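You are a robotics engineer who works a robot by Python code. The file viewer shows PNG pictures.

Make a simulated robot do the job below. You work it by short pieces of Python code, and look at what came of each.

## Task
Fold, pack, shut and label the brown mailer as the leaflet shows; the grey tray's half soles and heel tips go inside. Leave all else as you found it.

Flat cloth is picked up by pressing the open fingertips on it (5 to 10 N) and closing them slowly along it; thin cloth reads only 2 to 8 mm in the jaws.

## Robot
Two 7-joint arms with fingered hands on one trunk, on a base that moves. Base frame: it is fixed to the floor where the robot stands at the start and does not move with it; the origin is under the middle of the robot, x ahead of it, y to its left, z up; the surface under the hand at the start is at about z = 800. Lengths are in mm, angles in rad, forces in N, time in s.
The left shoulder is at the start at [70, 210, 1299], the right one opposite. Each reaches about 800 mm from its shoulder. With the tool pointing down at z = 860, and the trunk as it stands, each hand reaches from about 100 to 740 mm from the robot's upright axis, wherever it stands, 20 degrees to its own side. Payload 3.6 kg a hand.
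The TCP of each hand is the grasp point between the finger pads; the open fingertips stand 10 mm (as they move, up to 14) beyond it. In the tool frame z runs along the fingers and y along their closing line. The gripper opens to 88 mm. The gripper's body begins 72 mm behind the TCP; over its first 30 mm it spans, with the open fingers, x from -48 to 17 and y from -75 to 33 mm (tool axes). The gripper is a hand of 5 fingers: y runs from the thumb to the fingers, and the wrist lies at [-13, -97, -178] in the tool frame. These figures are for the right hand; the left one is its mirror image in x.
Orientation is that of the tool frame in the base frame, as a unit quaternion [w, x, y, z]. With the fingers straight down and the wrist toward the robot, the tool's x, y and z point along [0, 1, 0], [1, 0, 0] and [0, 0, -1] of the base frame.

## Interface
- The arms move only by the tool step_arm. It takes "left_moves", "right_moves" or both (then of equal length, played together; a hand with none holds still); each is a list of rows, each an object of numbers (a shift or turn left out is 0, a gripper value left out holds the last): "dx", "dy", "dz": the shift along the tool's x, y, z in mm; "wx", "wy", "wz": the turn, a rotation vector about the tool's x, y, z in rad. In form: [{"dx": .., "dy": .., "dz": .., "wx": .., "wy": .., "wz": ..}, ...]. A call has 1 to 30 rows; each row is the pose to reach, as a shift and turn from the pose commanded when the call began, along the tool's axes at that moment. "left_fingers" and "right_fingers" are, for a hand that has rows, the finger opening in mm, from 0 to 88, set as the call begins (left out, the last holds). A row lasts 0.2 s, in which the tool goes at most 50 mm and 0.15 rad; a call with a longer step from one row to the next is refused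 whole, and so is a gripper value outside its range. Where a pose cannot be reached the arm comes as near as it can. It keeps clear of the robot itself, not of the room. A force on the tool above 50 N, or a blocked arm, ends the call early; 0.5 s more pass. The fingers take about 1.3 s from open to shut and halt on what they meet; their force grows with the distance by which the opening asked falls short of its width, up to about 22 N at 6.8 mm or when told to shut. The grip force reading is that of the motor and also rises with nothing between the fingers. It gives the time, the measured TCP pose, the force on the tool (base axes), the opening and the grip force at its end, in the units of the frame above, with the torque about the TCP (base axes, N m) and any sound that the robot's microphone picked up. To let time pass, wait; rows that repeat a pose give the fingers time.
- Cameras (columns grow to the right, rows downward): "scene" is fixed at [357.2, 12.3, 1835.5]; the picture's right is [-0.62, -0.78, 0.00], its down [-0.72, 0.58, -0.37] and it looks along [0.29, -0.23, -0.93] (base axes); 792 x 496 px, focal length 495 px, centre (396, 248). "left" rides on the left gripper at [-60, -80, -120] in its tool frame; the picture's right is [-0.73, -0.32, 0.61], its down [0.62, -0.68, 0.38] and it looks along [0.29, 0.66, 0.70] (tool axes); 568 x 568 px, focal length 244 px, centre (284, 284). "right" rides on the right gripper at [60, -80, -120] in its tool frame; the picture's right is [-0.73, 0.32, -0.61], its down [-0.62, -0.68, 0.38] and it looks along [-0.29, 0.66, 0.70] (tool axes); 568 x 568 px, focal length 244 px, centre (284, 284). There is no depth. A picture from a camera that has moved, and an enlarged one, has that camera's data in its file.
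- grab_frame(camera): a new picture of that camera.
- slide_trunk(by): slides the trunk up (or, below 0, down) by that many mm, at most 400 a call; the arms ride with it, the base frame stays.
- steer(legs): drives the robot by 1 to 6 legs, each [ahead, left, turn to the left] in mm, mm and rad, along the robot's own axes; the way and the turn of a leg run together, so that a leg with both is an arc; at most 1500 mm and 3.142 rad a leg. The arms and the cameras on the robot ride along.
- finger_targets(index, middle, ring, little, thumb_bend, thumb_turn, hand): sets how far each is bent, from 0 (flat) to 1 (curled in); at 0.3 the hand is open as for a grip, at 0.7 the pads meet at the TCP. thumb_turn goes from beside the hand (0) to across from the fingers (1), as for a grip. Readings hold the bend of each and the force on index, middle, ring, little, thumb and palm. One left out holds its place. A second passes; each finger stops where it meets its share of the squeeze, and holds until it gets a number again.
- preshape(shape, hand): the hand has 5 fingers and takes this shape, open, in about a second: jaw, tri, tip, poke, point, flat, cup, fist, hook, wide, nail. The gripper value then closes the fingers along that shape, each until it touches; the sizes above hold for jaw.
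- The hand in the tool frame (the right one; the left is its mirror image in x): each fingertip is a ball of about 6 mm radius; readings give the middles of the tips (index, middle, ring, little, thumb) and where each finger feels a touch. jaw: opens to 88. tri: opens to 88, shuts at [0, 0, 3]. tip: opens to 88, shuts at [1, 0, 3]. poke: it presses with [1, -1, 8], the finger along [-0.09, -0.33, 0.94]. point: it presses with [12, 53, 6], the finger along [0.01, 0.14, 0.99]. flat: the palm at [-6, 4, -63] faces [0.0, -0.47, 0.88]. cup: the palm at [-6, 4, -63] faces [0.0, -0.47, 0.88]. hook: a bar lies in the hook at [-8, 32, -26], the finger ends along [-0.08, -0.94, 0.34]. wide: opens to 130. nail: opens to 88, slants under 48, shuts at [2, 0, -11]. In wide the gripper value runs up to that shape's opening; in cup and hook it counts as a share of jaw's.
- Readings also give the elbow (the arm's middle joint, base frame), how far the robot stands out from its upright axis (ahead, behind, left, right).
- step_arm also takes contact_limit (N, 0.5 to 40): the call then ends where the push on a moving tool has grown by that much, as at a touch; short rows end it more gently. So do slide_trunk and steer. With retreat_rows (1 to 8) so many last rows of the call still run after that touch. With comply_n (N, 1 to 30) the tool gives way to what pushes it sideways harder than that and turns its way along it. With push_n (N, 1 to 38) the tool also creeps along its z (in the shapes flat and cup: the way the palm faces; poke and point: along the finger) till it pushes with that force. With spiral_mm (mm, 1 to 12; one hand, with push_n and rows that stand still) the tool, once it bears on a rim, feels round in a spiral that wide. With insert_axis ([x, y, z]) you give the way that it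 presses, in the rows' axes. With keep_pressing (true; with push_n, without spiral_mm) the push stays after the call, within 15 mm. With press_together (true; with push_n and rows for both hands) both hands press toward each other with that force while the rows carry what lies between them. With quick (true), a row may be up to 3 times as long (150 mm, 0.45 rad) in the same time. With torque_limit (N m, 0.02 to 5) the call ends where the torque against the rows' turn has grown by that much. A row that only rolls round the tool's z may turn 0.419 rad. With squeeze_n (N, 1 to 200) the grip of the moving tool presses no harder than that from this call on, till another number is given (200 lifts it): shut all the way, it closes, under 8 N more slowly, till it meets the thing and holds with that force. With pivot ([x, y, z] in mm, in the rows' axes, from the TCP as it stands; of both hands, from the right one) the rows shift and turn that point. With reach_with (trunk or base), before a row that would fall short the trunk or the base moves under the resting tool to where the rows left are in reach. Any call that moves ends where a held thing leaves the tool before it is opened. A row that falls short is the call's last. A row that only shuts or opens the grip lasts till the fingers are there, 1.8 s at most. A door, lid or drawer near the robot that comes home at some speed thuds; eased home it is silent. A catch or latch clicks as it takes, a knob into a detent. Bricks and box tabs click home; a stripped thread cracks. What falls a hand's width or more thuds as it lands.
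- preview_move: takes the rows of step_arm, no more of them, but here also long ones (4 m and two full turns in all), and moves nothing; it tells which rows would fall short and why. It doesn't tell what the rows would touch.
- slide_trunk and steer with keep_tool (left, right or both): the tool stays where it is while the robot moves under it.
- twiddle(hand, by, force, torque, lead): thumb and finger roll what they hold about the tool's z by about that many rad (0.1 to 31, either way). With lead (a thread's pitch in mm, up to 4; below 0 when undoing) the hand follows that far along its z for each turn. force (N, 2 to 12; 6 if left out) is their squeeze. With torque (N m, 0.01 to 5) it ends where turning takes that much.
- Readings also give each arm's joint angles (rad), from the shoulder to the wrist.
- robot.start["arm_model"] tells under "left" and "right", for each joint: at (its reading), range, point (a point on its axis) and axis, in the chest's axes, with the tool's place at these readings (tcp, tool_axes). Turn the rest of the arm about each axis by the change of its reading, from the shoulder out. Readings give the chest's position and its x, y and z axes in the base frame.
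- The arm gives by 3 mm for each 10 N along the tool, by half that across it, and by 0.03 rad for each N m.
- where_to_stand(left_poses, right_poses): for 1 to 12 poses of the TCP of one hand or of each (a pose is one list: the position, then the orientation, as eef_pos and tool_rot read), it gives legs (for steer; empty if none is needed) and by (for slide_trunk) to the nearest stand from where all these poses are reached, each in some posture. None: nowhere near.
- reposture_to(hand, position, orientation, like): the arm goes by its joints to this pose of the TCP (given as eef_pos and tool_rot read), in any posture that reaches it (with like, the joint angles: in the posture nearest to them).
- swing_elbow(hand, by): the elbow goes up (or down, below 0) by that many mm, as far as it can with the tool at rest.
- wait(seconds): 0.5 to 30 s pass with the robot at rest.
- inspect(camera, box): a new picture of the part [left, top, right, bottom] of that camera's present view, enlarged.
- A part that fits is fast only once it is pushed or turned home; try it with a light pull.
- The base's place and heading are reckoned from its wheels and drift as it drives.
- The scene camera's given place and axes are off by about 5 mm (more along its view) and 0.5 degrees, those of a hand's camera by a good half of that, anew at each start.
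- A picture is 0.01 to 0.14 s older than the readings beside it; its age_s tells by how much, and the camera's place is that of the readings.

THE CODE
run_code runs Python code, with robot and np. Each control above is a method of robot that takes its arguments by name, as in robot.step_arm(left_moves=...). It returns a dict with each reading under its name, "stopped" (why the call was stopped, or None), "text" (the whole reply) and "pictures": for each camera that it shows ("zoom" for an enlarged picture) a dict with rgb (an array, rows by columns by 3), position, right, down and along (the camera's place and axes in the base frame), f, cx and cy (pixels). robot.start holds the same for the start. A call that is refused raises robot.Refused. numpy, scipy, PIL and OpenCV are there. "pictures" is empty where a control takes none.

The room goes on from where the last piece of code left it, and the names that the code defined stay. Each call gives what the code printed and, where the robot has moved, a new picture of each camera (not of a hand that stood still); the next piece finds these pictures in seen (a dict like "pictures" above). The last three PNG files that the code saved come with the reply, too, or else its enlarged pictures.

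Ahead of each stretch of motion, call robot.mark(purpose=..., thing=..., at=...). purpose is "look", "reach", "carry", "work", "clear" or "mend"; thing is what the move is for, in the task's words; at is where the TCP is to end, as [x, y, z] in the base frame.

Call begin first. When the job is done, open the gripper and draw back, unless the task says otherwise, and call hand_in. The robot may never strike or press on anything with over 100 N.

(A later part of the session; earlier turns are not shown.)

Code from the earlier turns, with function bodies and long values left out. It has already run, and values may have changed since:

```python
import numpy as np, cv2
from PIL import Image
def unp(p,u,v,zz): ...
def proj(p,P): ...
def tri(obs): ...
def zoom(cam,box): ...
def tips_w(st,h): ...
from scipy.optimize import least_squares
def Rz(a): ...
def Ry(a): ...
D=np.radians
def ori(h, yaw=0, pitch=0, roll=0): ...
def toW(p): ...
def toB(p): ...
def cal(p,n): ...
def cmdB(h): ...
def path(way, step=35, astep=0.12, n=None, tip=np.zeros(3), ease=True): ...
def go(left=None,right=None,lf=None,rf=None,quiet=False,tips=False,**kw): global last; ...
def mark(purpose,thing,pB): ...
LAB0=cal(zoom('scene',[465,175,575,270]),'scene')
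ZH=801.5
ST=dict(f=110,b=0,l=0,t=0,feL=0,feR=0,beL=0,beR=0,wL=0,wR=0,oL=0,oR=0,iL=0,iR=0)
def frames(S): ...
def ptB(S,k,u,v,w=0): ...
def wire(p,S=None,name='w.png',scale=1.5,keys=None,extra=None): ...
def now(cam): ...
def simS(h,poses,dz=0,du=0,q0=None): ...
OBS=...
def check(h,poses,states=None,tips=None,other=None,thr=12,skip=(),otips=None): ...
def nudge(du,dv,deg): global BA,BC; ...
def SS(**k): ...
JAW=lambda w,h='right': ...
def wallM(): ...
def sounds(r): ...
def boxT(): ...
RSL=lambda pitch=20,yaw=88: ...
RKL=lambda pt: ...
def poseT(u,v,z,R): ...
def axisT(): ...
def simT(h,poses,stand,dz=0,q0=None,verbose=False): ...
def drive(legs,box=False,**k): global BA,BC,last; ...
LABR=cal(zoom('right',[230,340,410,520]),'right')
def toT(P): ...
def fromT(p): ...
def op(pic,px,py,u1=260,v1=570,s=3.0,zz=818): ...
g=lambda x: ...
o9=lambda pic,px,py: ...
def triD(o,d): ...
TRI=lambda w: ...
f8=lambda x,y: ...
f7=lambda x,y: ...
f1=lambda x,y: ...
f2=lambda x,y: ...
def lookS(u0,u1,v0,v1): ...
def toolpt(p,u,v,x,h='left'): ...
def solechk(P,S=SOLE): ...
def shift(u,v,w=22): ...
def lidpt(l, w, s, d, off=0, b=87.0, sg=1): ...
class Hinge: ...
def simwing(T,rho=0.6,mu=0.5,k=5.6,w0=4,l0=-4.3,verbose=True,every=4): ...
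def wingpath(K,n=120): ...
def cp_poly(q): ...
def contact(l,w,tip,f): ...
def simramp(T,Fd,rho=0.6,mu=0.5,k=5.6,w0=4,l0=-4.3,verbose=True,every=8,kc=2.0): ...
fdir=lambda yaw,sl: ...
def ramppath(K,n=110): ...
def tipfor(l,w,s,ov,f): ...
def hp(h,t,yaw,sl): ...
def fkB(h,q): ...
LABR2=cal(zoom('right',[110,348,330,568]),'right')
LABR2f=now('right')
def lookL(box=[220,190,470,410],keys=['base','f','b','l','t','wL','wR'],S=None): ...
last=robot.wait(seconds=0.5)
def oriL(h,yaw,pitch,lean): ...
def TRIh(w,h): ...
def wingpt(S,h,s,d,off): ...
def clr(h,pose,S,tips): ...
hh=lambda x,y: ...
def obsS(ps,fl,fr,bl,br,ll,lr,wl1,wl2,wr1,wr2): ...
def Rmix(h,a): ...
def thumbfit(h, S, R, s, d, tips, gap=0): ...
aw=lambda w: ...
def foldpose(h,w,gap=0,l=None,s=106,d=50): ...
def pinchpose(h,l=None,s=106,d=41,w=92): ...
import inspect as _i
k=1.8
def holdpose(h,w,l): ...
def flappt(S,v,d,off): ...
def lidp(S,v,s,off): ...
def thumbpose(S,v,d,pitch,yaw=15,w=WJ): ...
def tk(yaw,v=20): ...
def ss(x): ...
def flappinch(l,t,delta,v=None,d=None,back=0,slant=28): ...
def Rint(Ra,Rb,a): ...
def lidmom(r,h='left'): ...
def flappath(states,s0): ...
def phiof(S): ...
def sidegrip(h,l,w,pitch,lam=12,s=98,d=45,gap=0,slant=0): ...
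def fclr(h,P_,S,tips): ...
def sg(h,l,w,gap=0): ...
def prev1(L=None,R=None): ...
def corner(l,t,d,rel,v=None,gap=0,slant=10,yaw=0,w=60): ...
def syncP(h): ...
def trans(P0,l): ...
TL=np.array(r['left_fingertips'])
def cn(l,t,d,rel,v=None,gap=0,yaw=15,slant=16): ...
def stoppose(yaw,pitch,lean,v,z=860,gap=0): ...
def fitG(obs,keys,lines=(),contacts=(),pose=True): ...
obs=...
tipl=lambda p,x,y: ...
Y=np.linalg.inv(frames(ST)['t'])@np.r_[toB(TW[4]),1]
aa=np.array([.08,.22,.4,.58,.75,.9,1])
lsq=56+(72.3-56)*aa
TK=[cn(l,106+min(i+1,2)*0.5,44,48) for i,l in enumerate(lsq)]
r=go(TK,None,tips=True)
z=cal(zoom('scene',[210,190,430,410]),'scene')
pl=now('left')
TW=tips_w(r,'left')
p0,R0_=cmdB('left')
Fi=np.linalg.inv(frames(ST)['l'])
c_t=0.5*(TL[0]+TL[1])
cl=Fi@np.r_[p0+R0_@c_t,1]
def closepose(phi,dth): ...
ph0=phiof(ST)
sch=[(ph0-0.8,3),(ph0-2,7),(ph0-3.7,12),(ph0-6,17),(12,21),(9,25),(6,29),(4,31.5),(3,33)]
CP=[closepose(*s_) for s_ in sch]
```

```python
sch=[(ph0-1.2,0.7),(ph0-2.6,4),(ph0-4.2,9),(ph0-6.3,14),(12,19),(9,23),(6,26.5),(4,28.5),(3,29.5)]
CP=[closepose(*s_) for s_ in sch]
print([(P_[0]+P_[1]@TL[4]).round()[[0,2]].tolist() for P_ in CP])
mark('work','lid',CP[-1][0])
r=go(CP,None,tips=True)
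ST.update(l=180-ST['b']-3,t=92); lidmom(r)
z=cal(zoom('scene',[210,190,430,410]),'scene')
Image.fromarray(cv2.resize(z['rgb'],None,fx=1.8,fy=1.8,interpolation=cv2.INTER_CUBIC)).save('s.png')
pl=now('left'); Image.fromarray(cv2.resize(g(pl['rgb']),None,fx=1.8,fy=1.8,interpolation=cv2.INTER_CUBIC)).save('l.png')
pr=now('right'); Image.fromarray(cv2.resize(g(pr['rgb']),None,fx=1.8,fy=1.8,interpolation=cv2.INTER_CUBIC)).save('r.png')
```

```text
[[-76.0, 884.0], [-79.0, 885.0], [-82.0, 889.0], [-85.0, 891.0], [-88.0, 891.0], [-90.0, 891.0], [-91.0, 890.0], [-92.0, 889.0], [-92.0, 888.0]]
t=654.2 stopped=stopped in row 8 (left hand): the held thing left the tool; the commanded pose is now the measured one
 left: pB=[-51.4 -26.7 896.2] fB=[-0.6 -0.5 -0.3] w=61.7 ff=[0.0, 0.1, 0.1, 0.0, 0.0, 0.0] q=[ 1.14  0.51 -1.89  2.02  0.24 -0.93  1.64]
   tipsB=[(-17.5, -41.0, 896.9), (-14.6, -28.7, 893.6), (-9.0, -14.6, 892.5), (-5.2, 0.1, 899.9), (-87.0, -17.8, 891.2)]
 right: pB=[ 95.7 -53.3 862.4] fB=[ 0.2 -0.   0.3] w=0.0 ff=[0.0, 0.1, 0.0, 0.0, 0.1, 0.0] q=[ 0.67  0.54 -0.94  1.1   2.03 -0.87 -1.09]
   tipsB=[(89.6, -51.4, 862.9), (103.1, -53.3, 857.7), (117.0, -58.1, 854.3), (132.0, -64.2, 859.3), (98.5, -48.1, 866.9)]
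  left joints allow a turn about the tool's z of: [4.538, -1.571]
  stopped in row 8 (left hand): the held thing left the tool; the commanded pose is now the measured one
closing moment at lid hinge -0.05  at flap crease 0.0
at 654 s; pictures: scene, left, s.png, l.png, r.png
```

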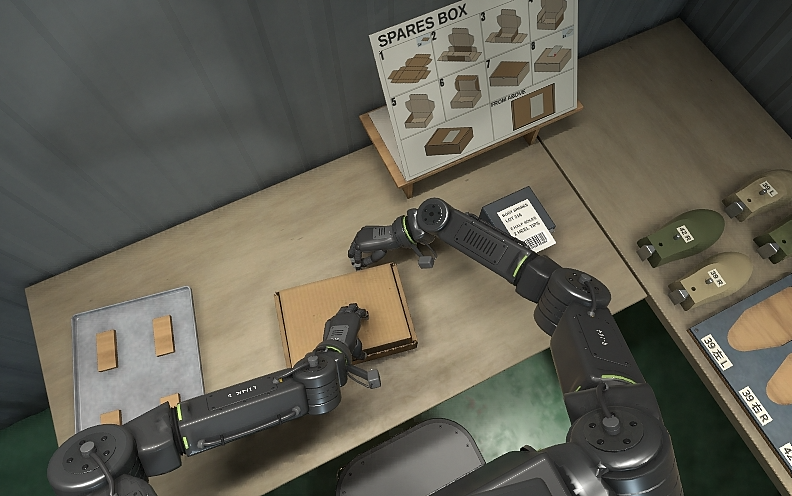

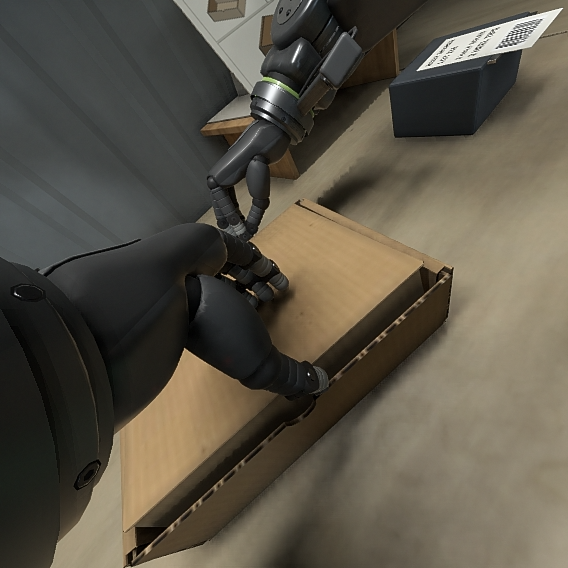

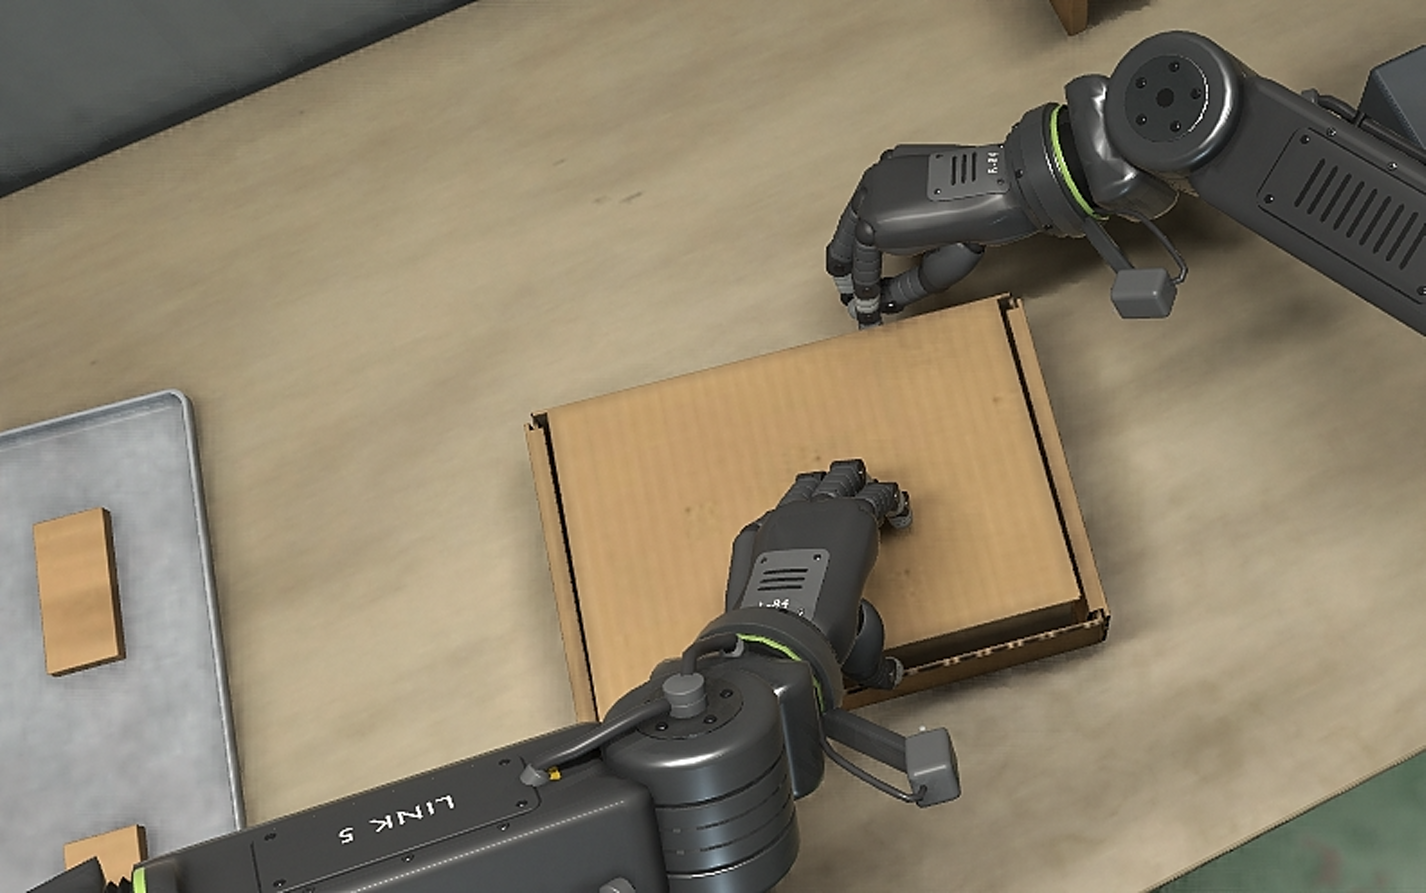

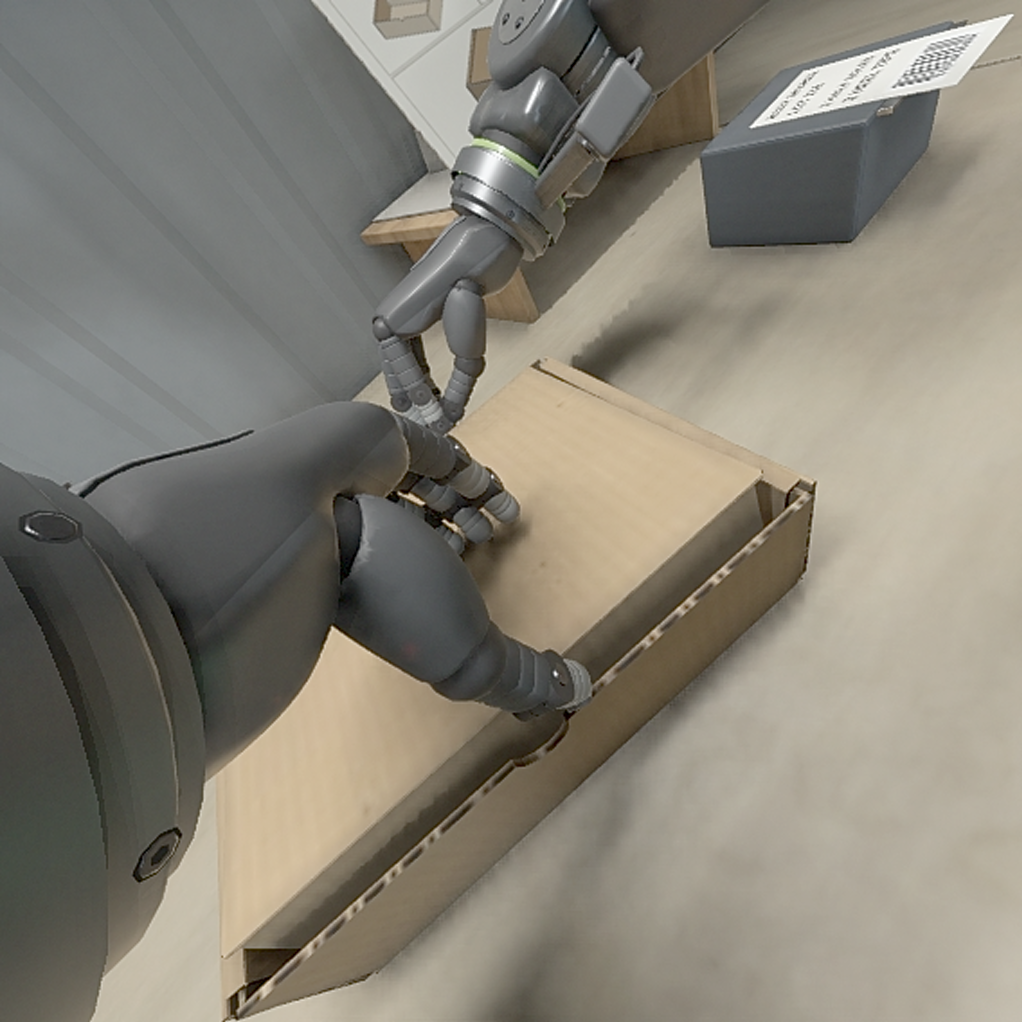

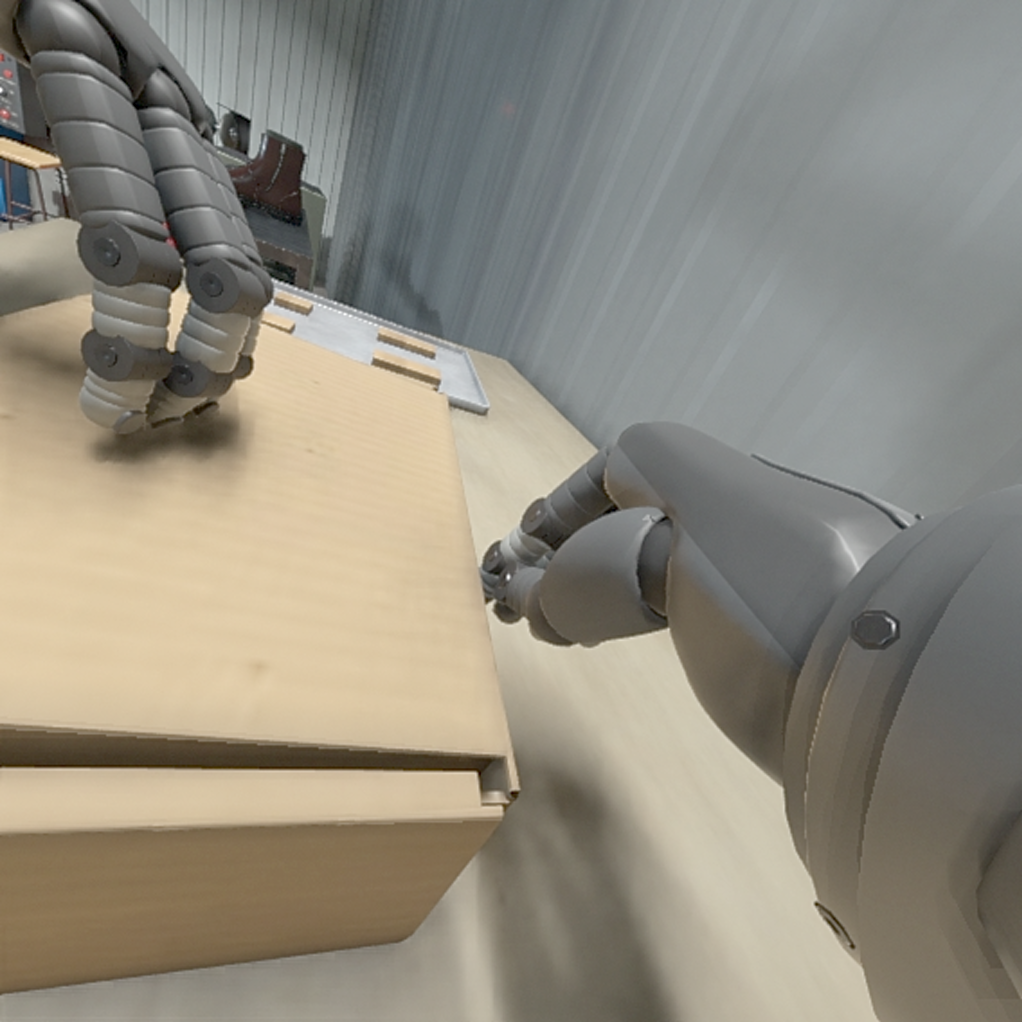

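```python
print(syncP('left').round(1),syncP('right').round(1))
p0,R0_=cmdB('left'); TL=np.array(last['left_fingertips']); c_t=TL[1]; c0=p0+R0_@c_t; print(c0.round(1))
PP=[]
for dz_,dth in[(3,2),(7,4.5),(11,7),(14,8.5),(17,9.5),(19.5,10)]:
    R=Ry(D(dth))@R0_; PP.append((c0+[-dz_*0.2,0,-dz_]-R@c_t,R))
print((PP[-1][0]+TL@PP[-1][1].T).round(1))
mark('work','lid',PP[-1][0])
r=go(PP,None,tips=True,contact_limit=6)
print(sounds(r) if 'sounds' in dir() else '')
pr=now('right'); Image.fromarray(cv2.resize(g(pr['rgb']),None,fx=1.8,fy=1.8,interpolation=cv2.INTER_CUBIC)).save('r.png')
pl=now('left'); Image.fromarray(cv2.resize(g(pl['rgb']),None,fx=1.8,fy=1.8,interpolation=cv2.INTER_CUBIC)).save('l.png')
```

```text
[-1.3 -0.8 -1.4] [0.1 0.1 0.2]
[-15.5 -29.9 892.2]
[[-21.6 -42.3 876.4]
 [-19.4 -29.9 872.7]
 [-14.1 -15.9 870.6]
 [ -9.1  -1.1 877.2]
 [-91.2 -19.1 882.9]]
t=656.0 stopped=stopped in row 6 (left hand): the force on the tool changed by as much as was asked; the commanded pose now lies on the row's line, as far along as the tool got
 left: pB=[-52.7 -27.3 888.9] fB=[ 1.7 -0.6  3.2] w=61.9 ff=[0.0, 0.0, 3.1, 0.1, 0.1, 0.0] q=[ 1.2   0.48 -1.9   1.95  0.49 -0.86  1.56]
   tipsB=[(-19.0, -41.6, 884.6), (-16.7, -29.2, 880.8), (-11.9, -15.4, 878.6), (-6.5, -0.4, 885.5), (-88.7, -18.4, 889.3)]
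 right: pB=[ 95.8 -53.5 862.4] fB=[-0.1  0.5 -0.1] w=0.0 ff=[0.0, 0.0, 0.1, 0.0, 0.0, 0.0] q=[ 0.67  0.54 -0.94  1.1   2.03 -0.87 -1.09]
   tipsB=[(89.6, -51.6, 862.9), (103.2, -53.5, 857.7), (117.1, -58.3, 854.3), (132.0, -64.4, 859.3), (98.6, -48.3, 866.9)]
  left_touch: [None, None, [26.1, 37.5, 7.4], None, None]
  left joints allow a turn about the tool's z of: [2.793, -2.618]
  stopped in row 6 (left hand): the force on the tool changed by as much as was asked; the commanded pose now lies on the row's line, as far along as the tool got
["stopped in row 6 (left hand): the force on the tool changed by as much as was asked; the commanded pose now lies on the row's line, as far along as the tool got"]
at 656 s; pictures: scene, left, r.png, l.png
```

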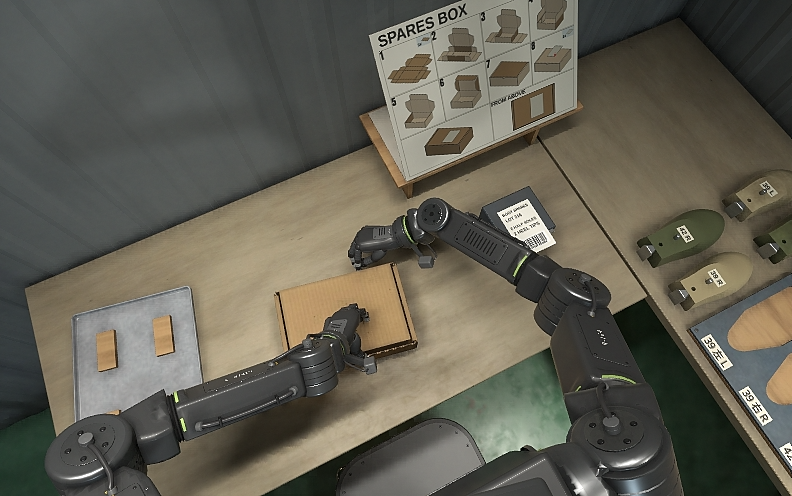

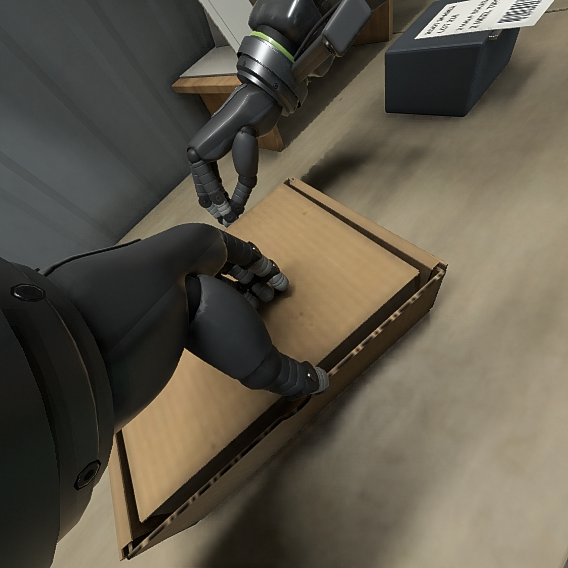

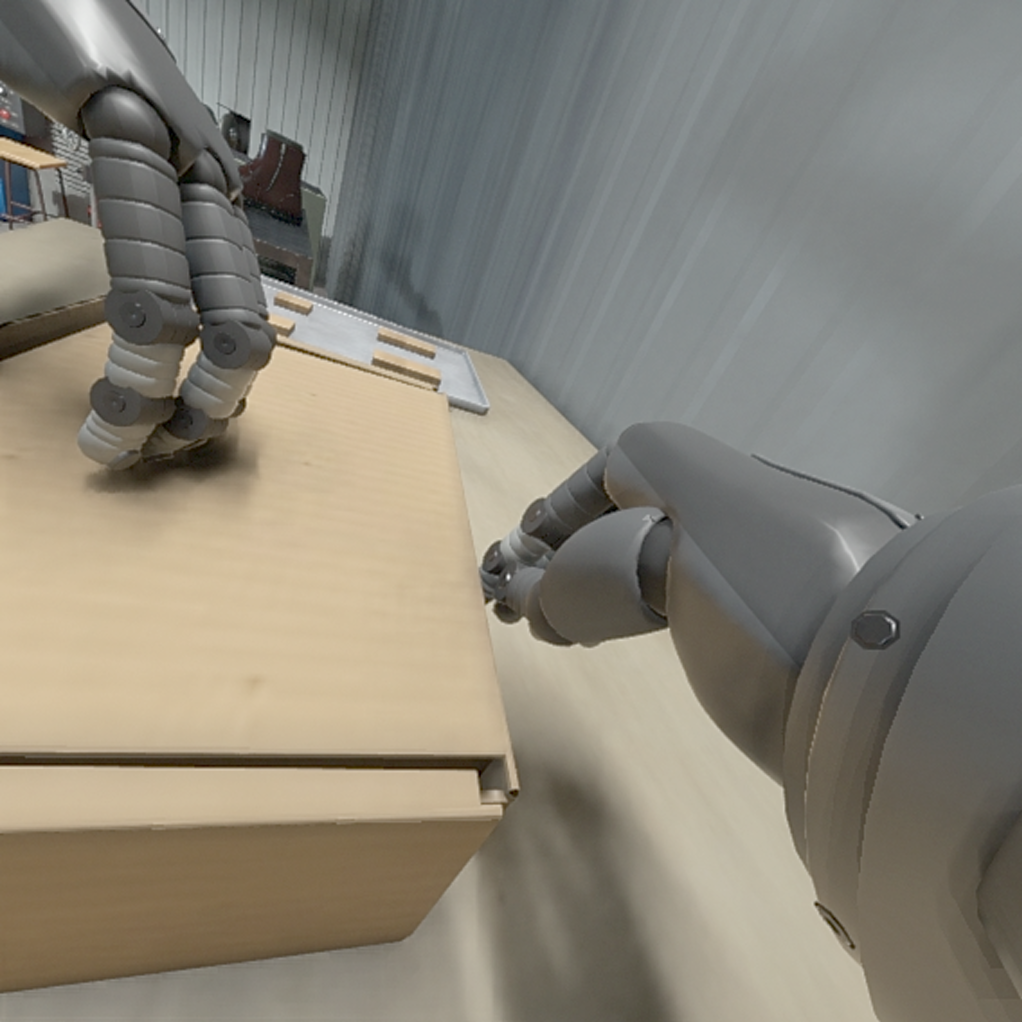

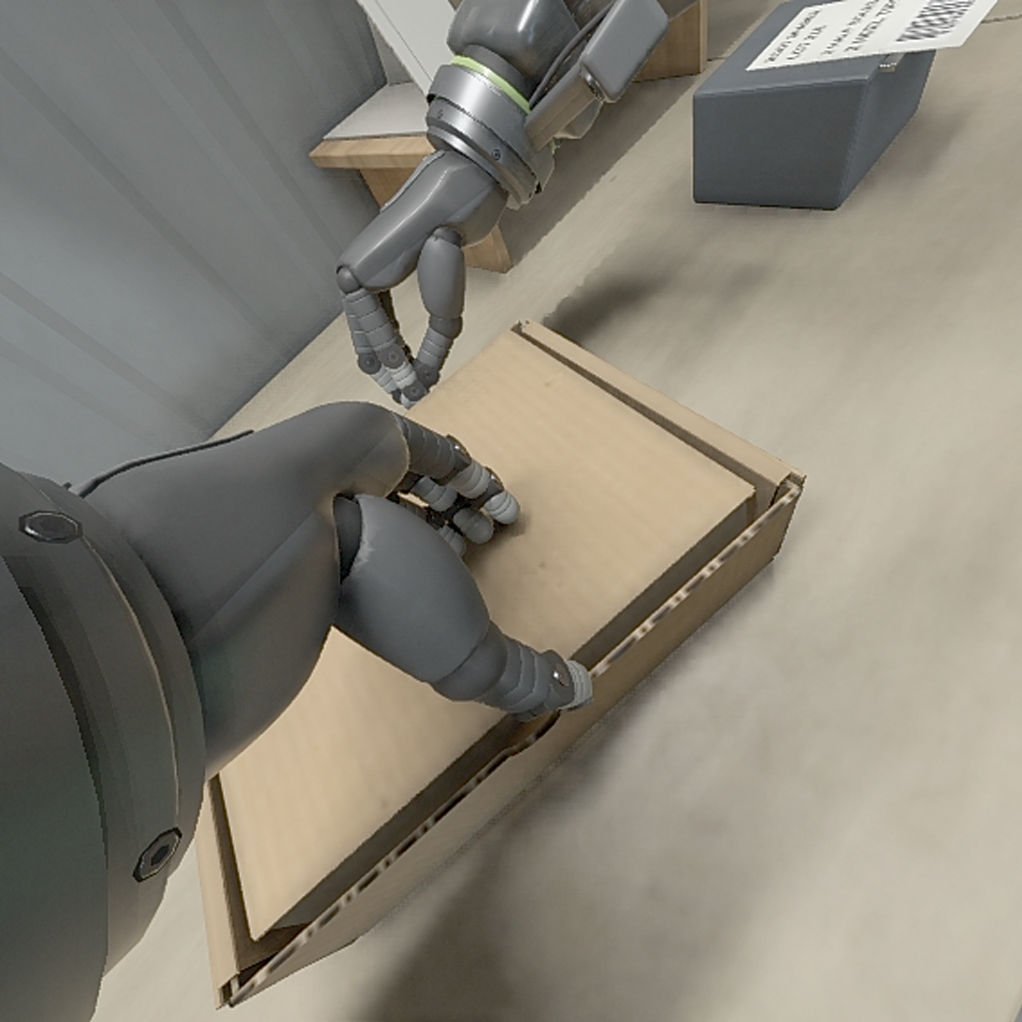

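```python
ST.update(l=180-ST['b']+0.8,t=88)
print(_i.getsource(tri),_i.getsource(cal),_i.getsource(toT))
for nm_,p in[('LAB0',LAB0),('LABR',LABR),('LABR2',LABR2),('LABR2f',LABR2f)]: print(nm_,p['rgb'].shape,np.round(p['position']),p['f'])
LABL=cal(zoom('left',[380,0,568,130]),'left')
Image.fromarray(cv2.resize(LAB0['rgb'],None,fx=1.5,fy=1.5,interpolation=cv2.INTER_CUBIC)).save('a.png')
Image.fromarray(np.hstack([LABR['rgb'],LABR2['rgb']])).save('b.png')
Image.fromarray(cv2.resize(g(LABL['rgb']),None,fx=1.5,fy=1.5,interpolation=cv2.INTER_CUBIC)).save('c.png')
```

```text
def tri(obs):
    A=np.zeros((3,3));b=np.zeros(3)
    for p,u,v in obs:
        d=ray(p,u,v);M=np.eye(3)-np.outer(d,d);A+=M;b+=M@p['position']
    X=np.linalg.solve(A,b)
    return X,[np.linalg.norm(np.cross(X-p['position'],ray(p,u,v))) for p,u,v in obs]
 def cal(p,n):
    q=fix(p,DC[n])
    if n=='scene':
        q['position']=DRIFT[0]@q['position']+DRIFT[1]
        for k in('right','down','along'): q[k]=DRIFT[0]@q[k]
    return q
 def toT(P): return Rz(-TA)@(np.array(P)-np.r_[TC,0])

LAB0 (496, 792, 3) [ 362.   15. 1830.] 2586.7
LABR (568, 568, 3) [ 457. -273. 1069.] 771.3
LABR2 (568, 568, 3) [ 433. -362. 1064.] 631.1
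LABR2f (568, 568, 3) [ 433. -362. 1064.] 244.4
at 656 s; pictures: a.png, b.png, c.png
```

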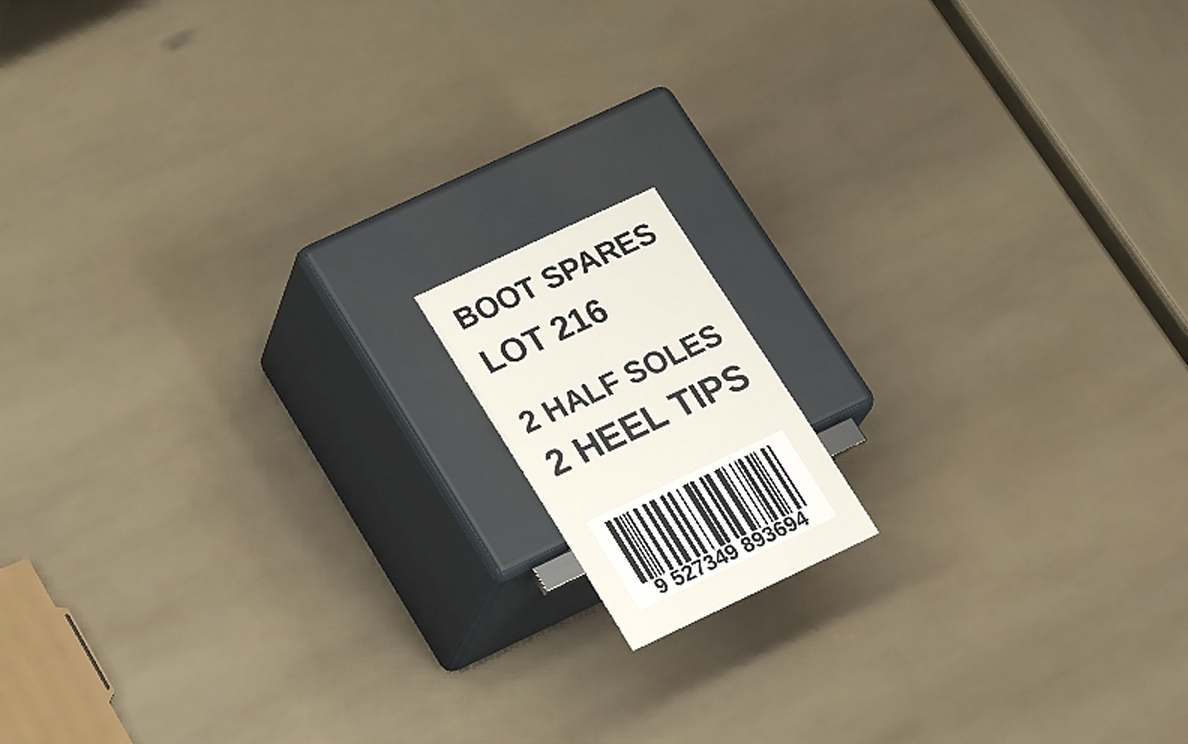

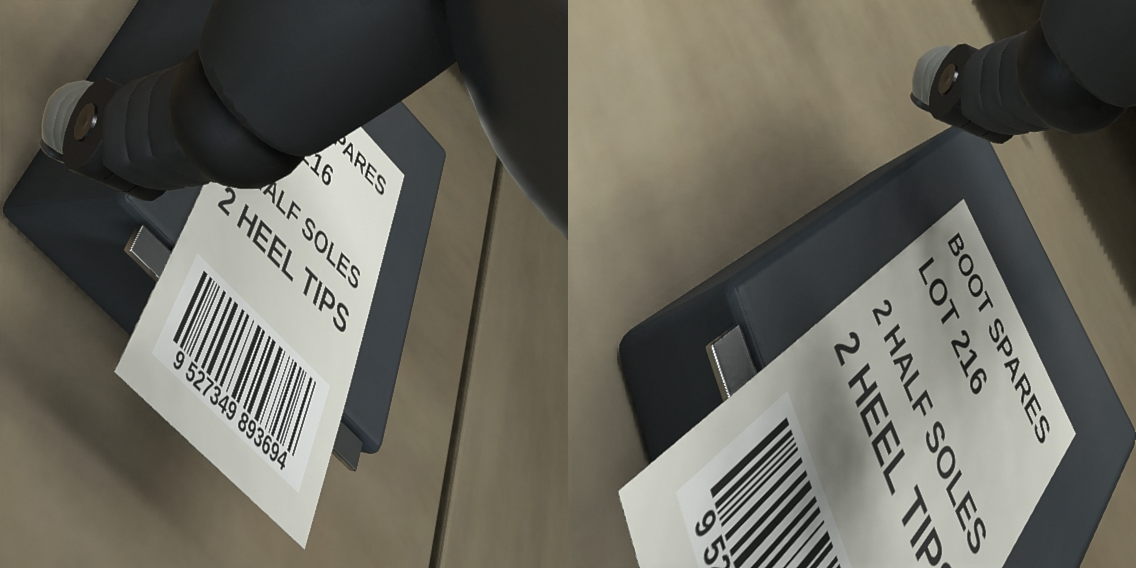

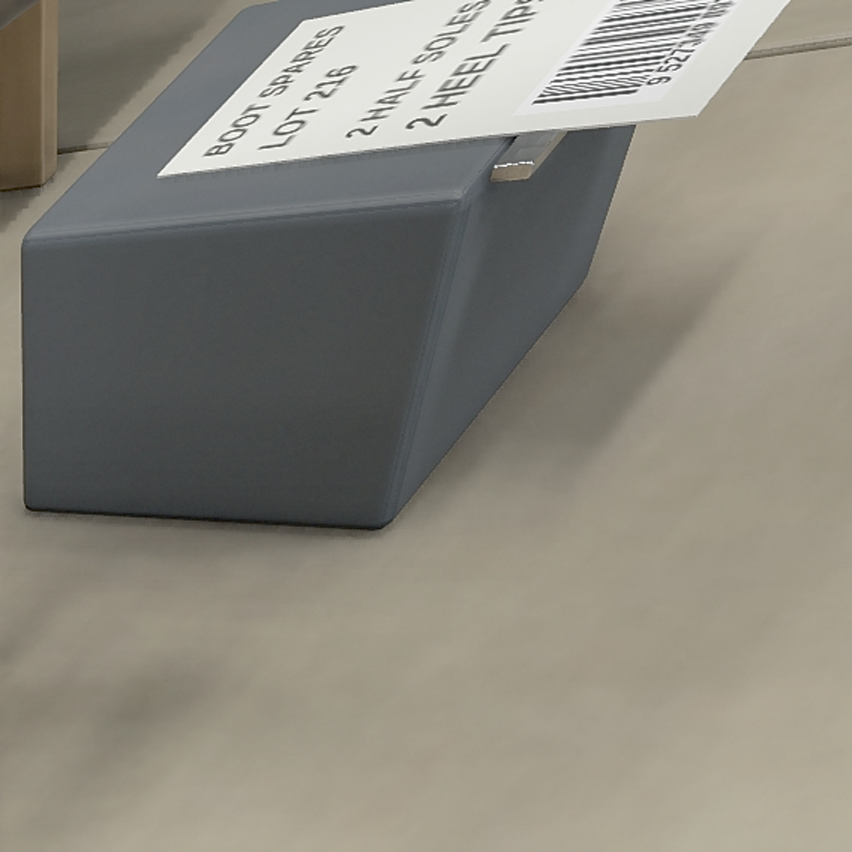

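```python
k5=1.5
cs={'BL':[(LAB0,415/k5,297/k5),(LABR2,964-568,199),(LABL,157/k5,178/k5)],
    'BR':[(LAB0,655/k5,187/k5),(LABR,404,175),(LABR2,1075-568,434),(LABL,302/k5,21/k5)],
    'FL':[(LAB0,633/k5,651/k5),(LABR,115,372),(LABR2,619-568,490),(LABL,697/k5,117/k5)],
    'FR':[(LAB0,879/k5,532/k5),(LABR,305,549)]}
LC={}
for n_,o in cs.items():
    X,e=tri(o); LC[n_]=X; print(n_,toT(X).round(1),np.round(e,1))
print(np.linalg.norm(LC['BL']-LC['BR']),np.linalg.norm(LC['FL']-LC['FR']),np.linalg.norm(LC['BL']-LC['FL']),np.linalg.norm(LC['BR']-LC['FR']))
X,e=tri([(LAB0,533/k5,568/k5),(LABR,140,226),(LABR2,738-568,325),(LABL,492/k5,167/k5)]); print('blade',toT(X).round(1),np.round(e,1))
zs=cal(zoom('scene',[460,170,580,280]),'scene')
im=cv2.resize(zs['rgb'],None,fx=1.5,fy=1.5,interpolation=cv2.INTER_CUBIC)
for X in LC.values():
    uv=proj(zs,X)*1.5; cv2.circle(im,(int(uv[0]),int(uv[1])),4,(255,0,0),1)
Image.fromarray(im).save('a.png')
```

```text
BL [  74.3 -381.9  876.6] [1.3 1.  0.7]
BR [  75.  -457.2  876.6] [2.2 1.5 0.5 0.3]
FL [ -38.8 -381.9  875.8] [1.6 1.1 0.7 0.1]
FR [ -37.9 -460.3  872.3] [1.2 1.2]
75.31285838004378 78.51548200097902 113.17244050469304 113.07006149508774
blade [  -7.5 -370.   875.8] [1.6 1.4 0.4 0.4]
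at 656 s; pictures: a.png
```

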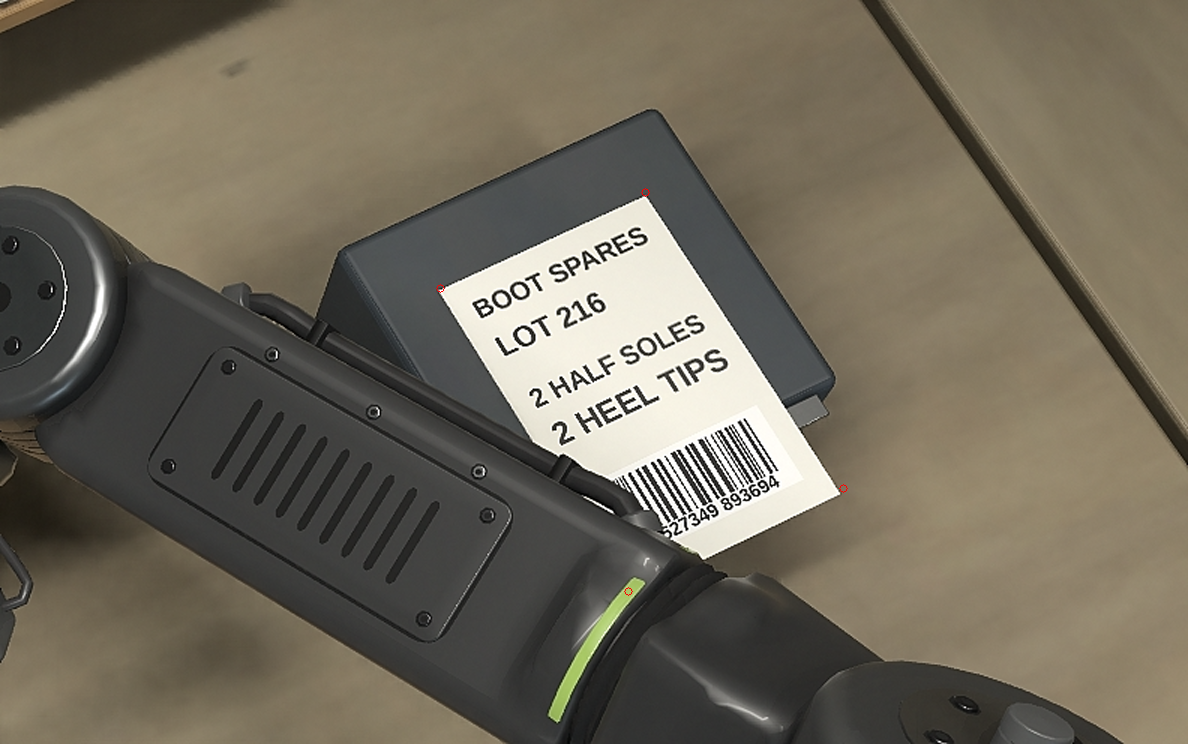

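```python
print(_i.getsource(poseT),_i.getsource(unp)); print(TRIh(30,'right'),TRIh(0,'right'))
for nm_,uv in[('blade L back',(533,568)),('blade L front',(545,592)),('blade R front',(866,438)),('FL',(633,651)),('FR',(879,532)),('BL',(415,297)),('BR',(655,187))]:
    print(nm_,toT(unp(LAB0,uv[0]/k5,uv[1]/k5,876)).round(1))
for nm_,uv in[('FR',(841,493)),('BL',(441,291)),('BR',(647,196)),('blade R front',(829,412))]: print('now',nm_,toT(unp(zs,uv[0]/k5,uv[1]/k5,876)).round(1))
OBS['dispenser']=([[-12,-355],[112,-355],[112,-485],[-12,-485]],876)
OBS['tray']=((np.array(OBS['tray'][0])-[43,21]).tolist(),826)
def labgrip(yaw,pitch,back=0,dz=0,u=-25,v=-420):
    R=ori('right',yaw,pitch); zh=np.array([np.cos(D(yaw)),np.sin(D(yaw)),0])
    p=np.array([u,v,876.3+dz])-R@[-1,0,3]-zh*back
    return poseT(*p,R)
print(syncP('left').round(1),syncP('right').round(1))
pR,RR=cmdB('right'); pL,RL=cmdB('left')
for yaw in(0,15):
    G0=labgrip(yaw,63); Gp=labgrip(yaw,60,back=55,dz=12)
    for mid in [None,ori('right',35,25),ori('right',20,20)]:
        Rm=Rint(RR,Gp[1],0.55) if mid is None else mid
        wayR=[(pR,RR),(pR+[14,-25,40],Rint(RR,Rm,0.2)),(np.array([45,-260,945.]),Rm),(Gp[0]+[5,35,30],Rint(Rm,Gp[1],0.8)),Gp]
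        AR=path(wayR,step=42); print(yaw,len(AR),prev1(None,AR+[G0])); q=simS('right',AR+[G0]); print('  ',q.round(2))
    check('right',AR+[G0],tips=JAW(0,'right'),thr=25)
```

```text
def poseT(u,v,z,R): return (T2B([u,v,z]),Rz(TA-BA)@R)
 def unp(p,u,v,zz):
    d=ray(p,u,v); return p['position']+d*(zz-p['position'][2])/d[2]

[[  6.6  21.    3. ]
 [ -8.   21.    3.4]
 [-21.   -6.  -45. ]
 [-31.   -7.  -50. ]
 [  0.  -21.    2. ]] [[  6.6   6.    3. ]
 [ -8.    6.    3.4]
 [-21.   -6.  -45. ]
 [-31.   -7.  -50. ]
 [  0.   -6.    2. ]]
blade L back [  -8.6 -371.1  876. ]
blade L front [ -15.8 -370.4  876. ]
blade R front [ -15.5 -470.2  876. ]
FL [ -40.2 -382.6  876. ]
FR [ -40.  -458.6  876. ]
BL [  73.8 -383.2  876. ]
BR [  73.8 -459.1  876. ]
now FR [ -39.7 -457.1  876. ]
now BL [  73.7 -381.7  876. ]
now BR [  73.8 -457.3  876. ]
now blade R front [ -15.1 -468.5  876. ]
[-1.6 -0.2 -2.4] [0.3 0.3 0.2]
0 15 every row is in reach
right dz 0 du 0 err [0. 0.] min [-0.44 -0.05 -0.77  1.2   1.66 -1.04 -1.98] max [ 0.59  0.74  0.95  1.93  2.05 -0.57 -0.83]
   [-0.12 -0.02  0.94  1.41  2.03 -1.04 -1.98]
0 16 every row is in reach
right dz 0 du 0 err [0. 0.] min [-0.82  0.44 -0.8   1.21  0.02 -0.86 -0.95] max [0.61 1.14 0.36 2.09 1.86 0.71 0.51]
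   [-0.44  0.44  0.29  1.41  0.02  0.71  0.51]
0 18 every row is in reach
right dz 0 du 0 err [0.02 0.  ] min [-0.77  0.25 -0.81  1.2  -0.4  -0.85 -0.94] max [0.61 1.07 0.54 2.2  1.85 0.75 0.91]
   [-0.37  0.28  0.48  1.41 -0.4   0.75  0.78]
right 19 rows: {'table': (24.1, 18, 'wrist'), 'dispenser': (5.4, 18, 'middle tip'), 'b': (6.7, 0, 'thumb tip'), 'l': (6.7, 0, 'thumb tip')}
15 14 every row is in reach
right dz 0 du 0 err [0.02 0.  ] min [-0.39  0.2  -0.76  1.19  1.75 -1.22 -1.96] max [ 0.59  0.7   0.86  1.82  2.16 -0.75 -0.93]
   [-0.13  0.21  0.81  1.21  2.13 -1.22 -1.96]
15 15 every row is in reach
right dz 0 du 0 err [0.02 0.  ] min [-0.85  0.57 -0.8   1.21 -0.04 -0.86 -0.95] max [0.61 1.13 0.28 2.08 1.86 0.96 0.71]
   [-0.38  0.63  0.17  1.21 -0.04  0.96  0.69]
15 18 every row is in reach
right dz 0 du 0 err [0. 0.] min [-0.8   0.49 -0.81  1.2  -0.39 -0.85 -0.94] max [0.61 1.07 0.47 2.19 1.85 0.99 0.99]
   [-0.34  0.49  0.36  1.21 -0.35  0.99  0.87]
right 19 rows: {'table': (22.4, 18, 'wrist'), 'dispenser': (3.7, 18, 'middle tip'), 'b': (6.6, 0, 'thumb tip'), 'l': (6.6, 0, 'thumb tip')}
at 656 s; pictures: scene
```

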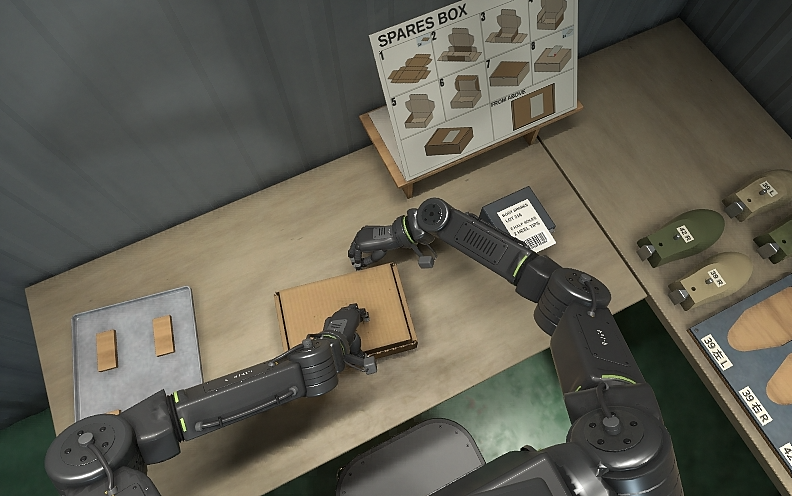

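```python
def placepose(yaw,pitch,tilt,far=(57,-20,873.3)):
    # label's far edge on the lid, near end raised by tilt
    Rt=Ry(D(tilt)); R=Rt@ori('right',yaw,pitch); c=np.array(far)+Rt@[-100.5,0,0]
    return c-R@[-1,0,3],R
for yaw in(0,10,20):
    G0=labgrip(yaw,63,u=-26.5); Gp=labgrip(yaw,60,back=55,dz=12); PLc=placepose(yaw,63,11)
    for mid in [None,ori('right',35,25)]:
        Rm=Rint(RR,Gp[1],0.55) if mid is None else mid
        wayR=[(pR,RR),(pR+[14,-25,40],Rint(RR,Rm,0.2)),(np.array([45,-260,945.]),Rm),(Gp[0]+[5,35,30],Rint(Rm,Gp[1],0.8)),Gp]
        AR=path(wayR,step=42)
        CR=path([G0,(G0[0]+[-25,0,40],G0[1]),(PLc[0]+[0,-100,55],PLc[1]),(PLc[0]+[0,0,25],PLc[1]),PLc],n=8)
        print(yaw,len(AR),prev1(None,AR+[G0]+CR)); q=simS('right',AR+[G0]+CR); print('  ',q.round(2))
    check('right',[PLc],tips=TRIh(0,'right'),thr=25)
    print(PLc[0].round(),(PLc[0]+PLc[1]@[-13,-97,-178]).round())
a=zoom('scene',[395,70,585,185])['rgb']; Image.fromarray(cv2.resize(a,None,fx=1.7,fy=1.7,interpolation=cv2.INTER_CUBIC)).save('a.png')
```

```text
0 15 right hand would fall short: row 21, 22, 23, 24 (row 21: the arm would meet the robot's body; short by 66.0 mm and 0.052 rad; another posture of the arm reaches the last pose; with reach_with the robot looks for a place from which
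right dz 0 du 0 err [33.83  0.2 ] min [-0.73 -0.4  -0.77  1.2   1.66 -1.04 -3.  ] max [ 0.59  0.74  0.95  2.19  2.62 -0.1  -0.83]
   [-0.62 -0.4  -0.14  1.92  2.62 -0.2  -3.  ]
0 16 every row is in reach
right dz 0 du 0 err [0. 0.] min [-0.82 -0.4  -0.8   1.21 -0.2  -0.86 -1.53] max [0.61 1.14 0.42 2.19 1.86 0.88 0.58]
   [-0.34  0.01 -0.7   1.75  1.3   0.88 -1.46]
right 1 rows: {'f': (13.5, 0, 'thumb'), 'l': (9.6, 0, 'thumb tip'), 't': (13.1, 0, 'thumb'), 'other hand': (-9.0, 0, 'index')}
[-44. -19. 894.] [-244.  -32.  927.]
10 14 right hand would fall short: row 21, 22, 23 (row 21: the arm would meet the robot's body; short by 55.0 mm and 0.035 rad; another posture of the arm reaches the last pose; with reach_with the robot looks for a place from which the
right dz 0 du 0 err [11.51  0.07] min [-0.72 -0.4  -0.76  1.2   1.72 -1.16 -3.  ] max [ 0.59  0.71  0.9   2.2   2.61 -0.15 -0.9 ]
   [-0.61 -0.4  -0.16  1.87  2.61 -0.25 -3.  ]
10 15 every row is in reach
right dz 0 du 0 err [0. 0.] min [-0.84 -0.4  -0.8   1.22 -0.42 -0.86 -0.95] max [0.61 1.14 0.41 2.2  1.86 0.87 0.75]
   [-0.57 -0.29 -0.31  1.82  0.42  0.32 -0.77]
right 1 rows: {'f': (13.3, 0, 'thumb'), 'l': (9.6, 0, 'thumb tip'), 't': (13.5, 0, 'thumb'), 'other hand': (-7.8, 0, 'middle')}
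[-44. -19. 894.] [-239.  -67.  926.]
20 14 right hand would fall short: row 22, 23 (row 22: the arm would meet the robot's body; short by 42.0 mm and 0.0 rad; another posture of the arm reaches the last pose; with reach_with the robot looks for a place from which the rows 
right dz 0 du 0 err [0.03 0.  ] min [-0.69 -0.4  -0.76  1.14  1.77 -1.29 -2.55] max [ 0.59  0.69  0.81  2.19  2.21 -0.13 -0.95]
   [-0.6  -0.4  -0.12  1.86  2.18 -0.32 -2.55]
20 15 every row is in reach
right dz 0 du 0 err [0.02 0.  ] min [-0.85 -0.23 -0.8   1.14 -0.52 -0.86 -0.95] max [0.61 1.12 0.34 2.19 1.86 1.05 0.81]
   [-0.56 -0.23 -0.25  1.87 -0.27  0.21  0.  ]
right 1 rows: {'f': (13.3, 0, 'thumb'), 'l': (9.6, 0, 'thumb tip'), 't': (14.2, 0, 'thumb'), 'other hand': (-7.4, 0, 'middle')}
[-44. -20. 894.] [-228. -101.  924.]
at 656 s; pictures: scene, a.png
```

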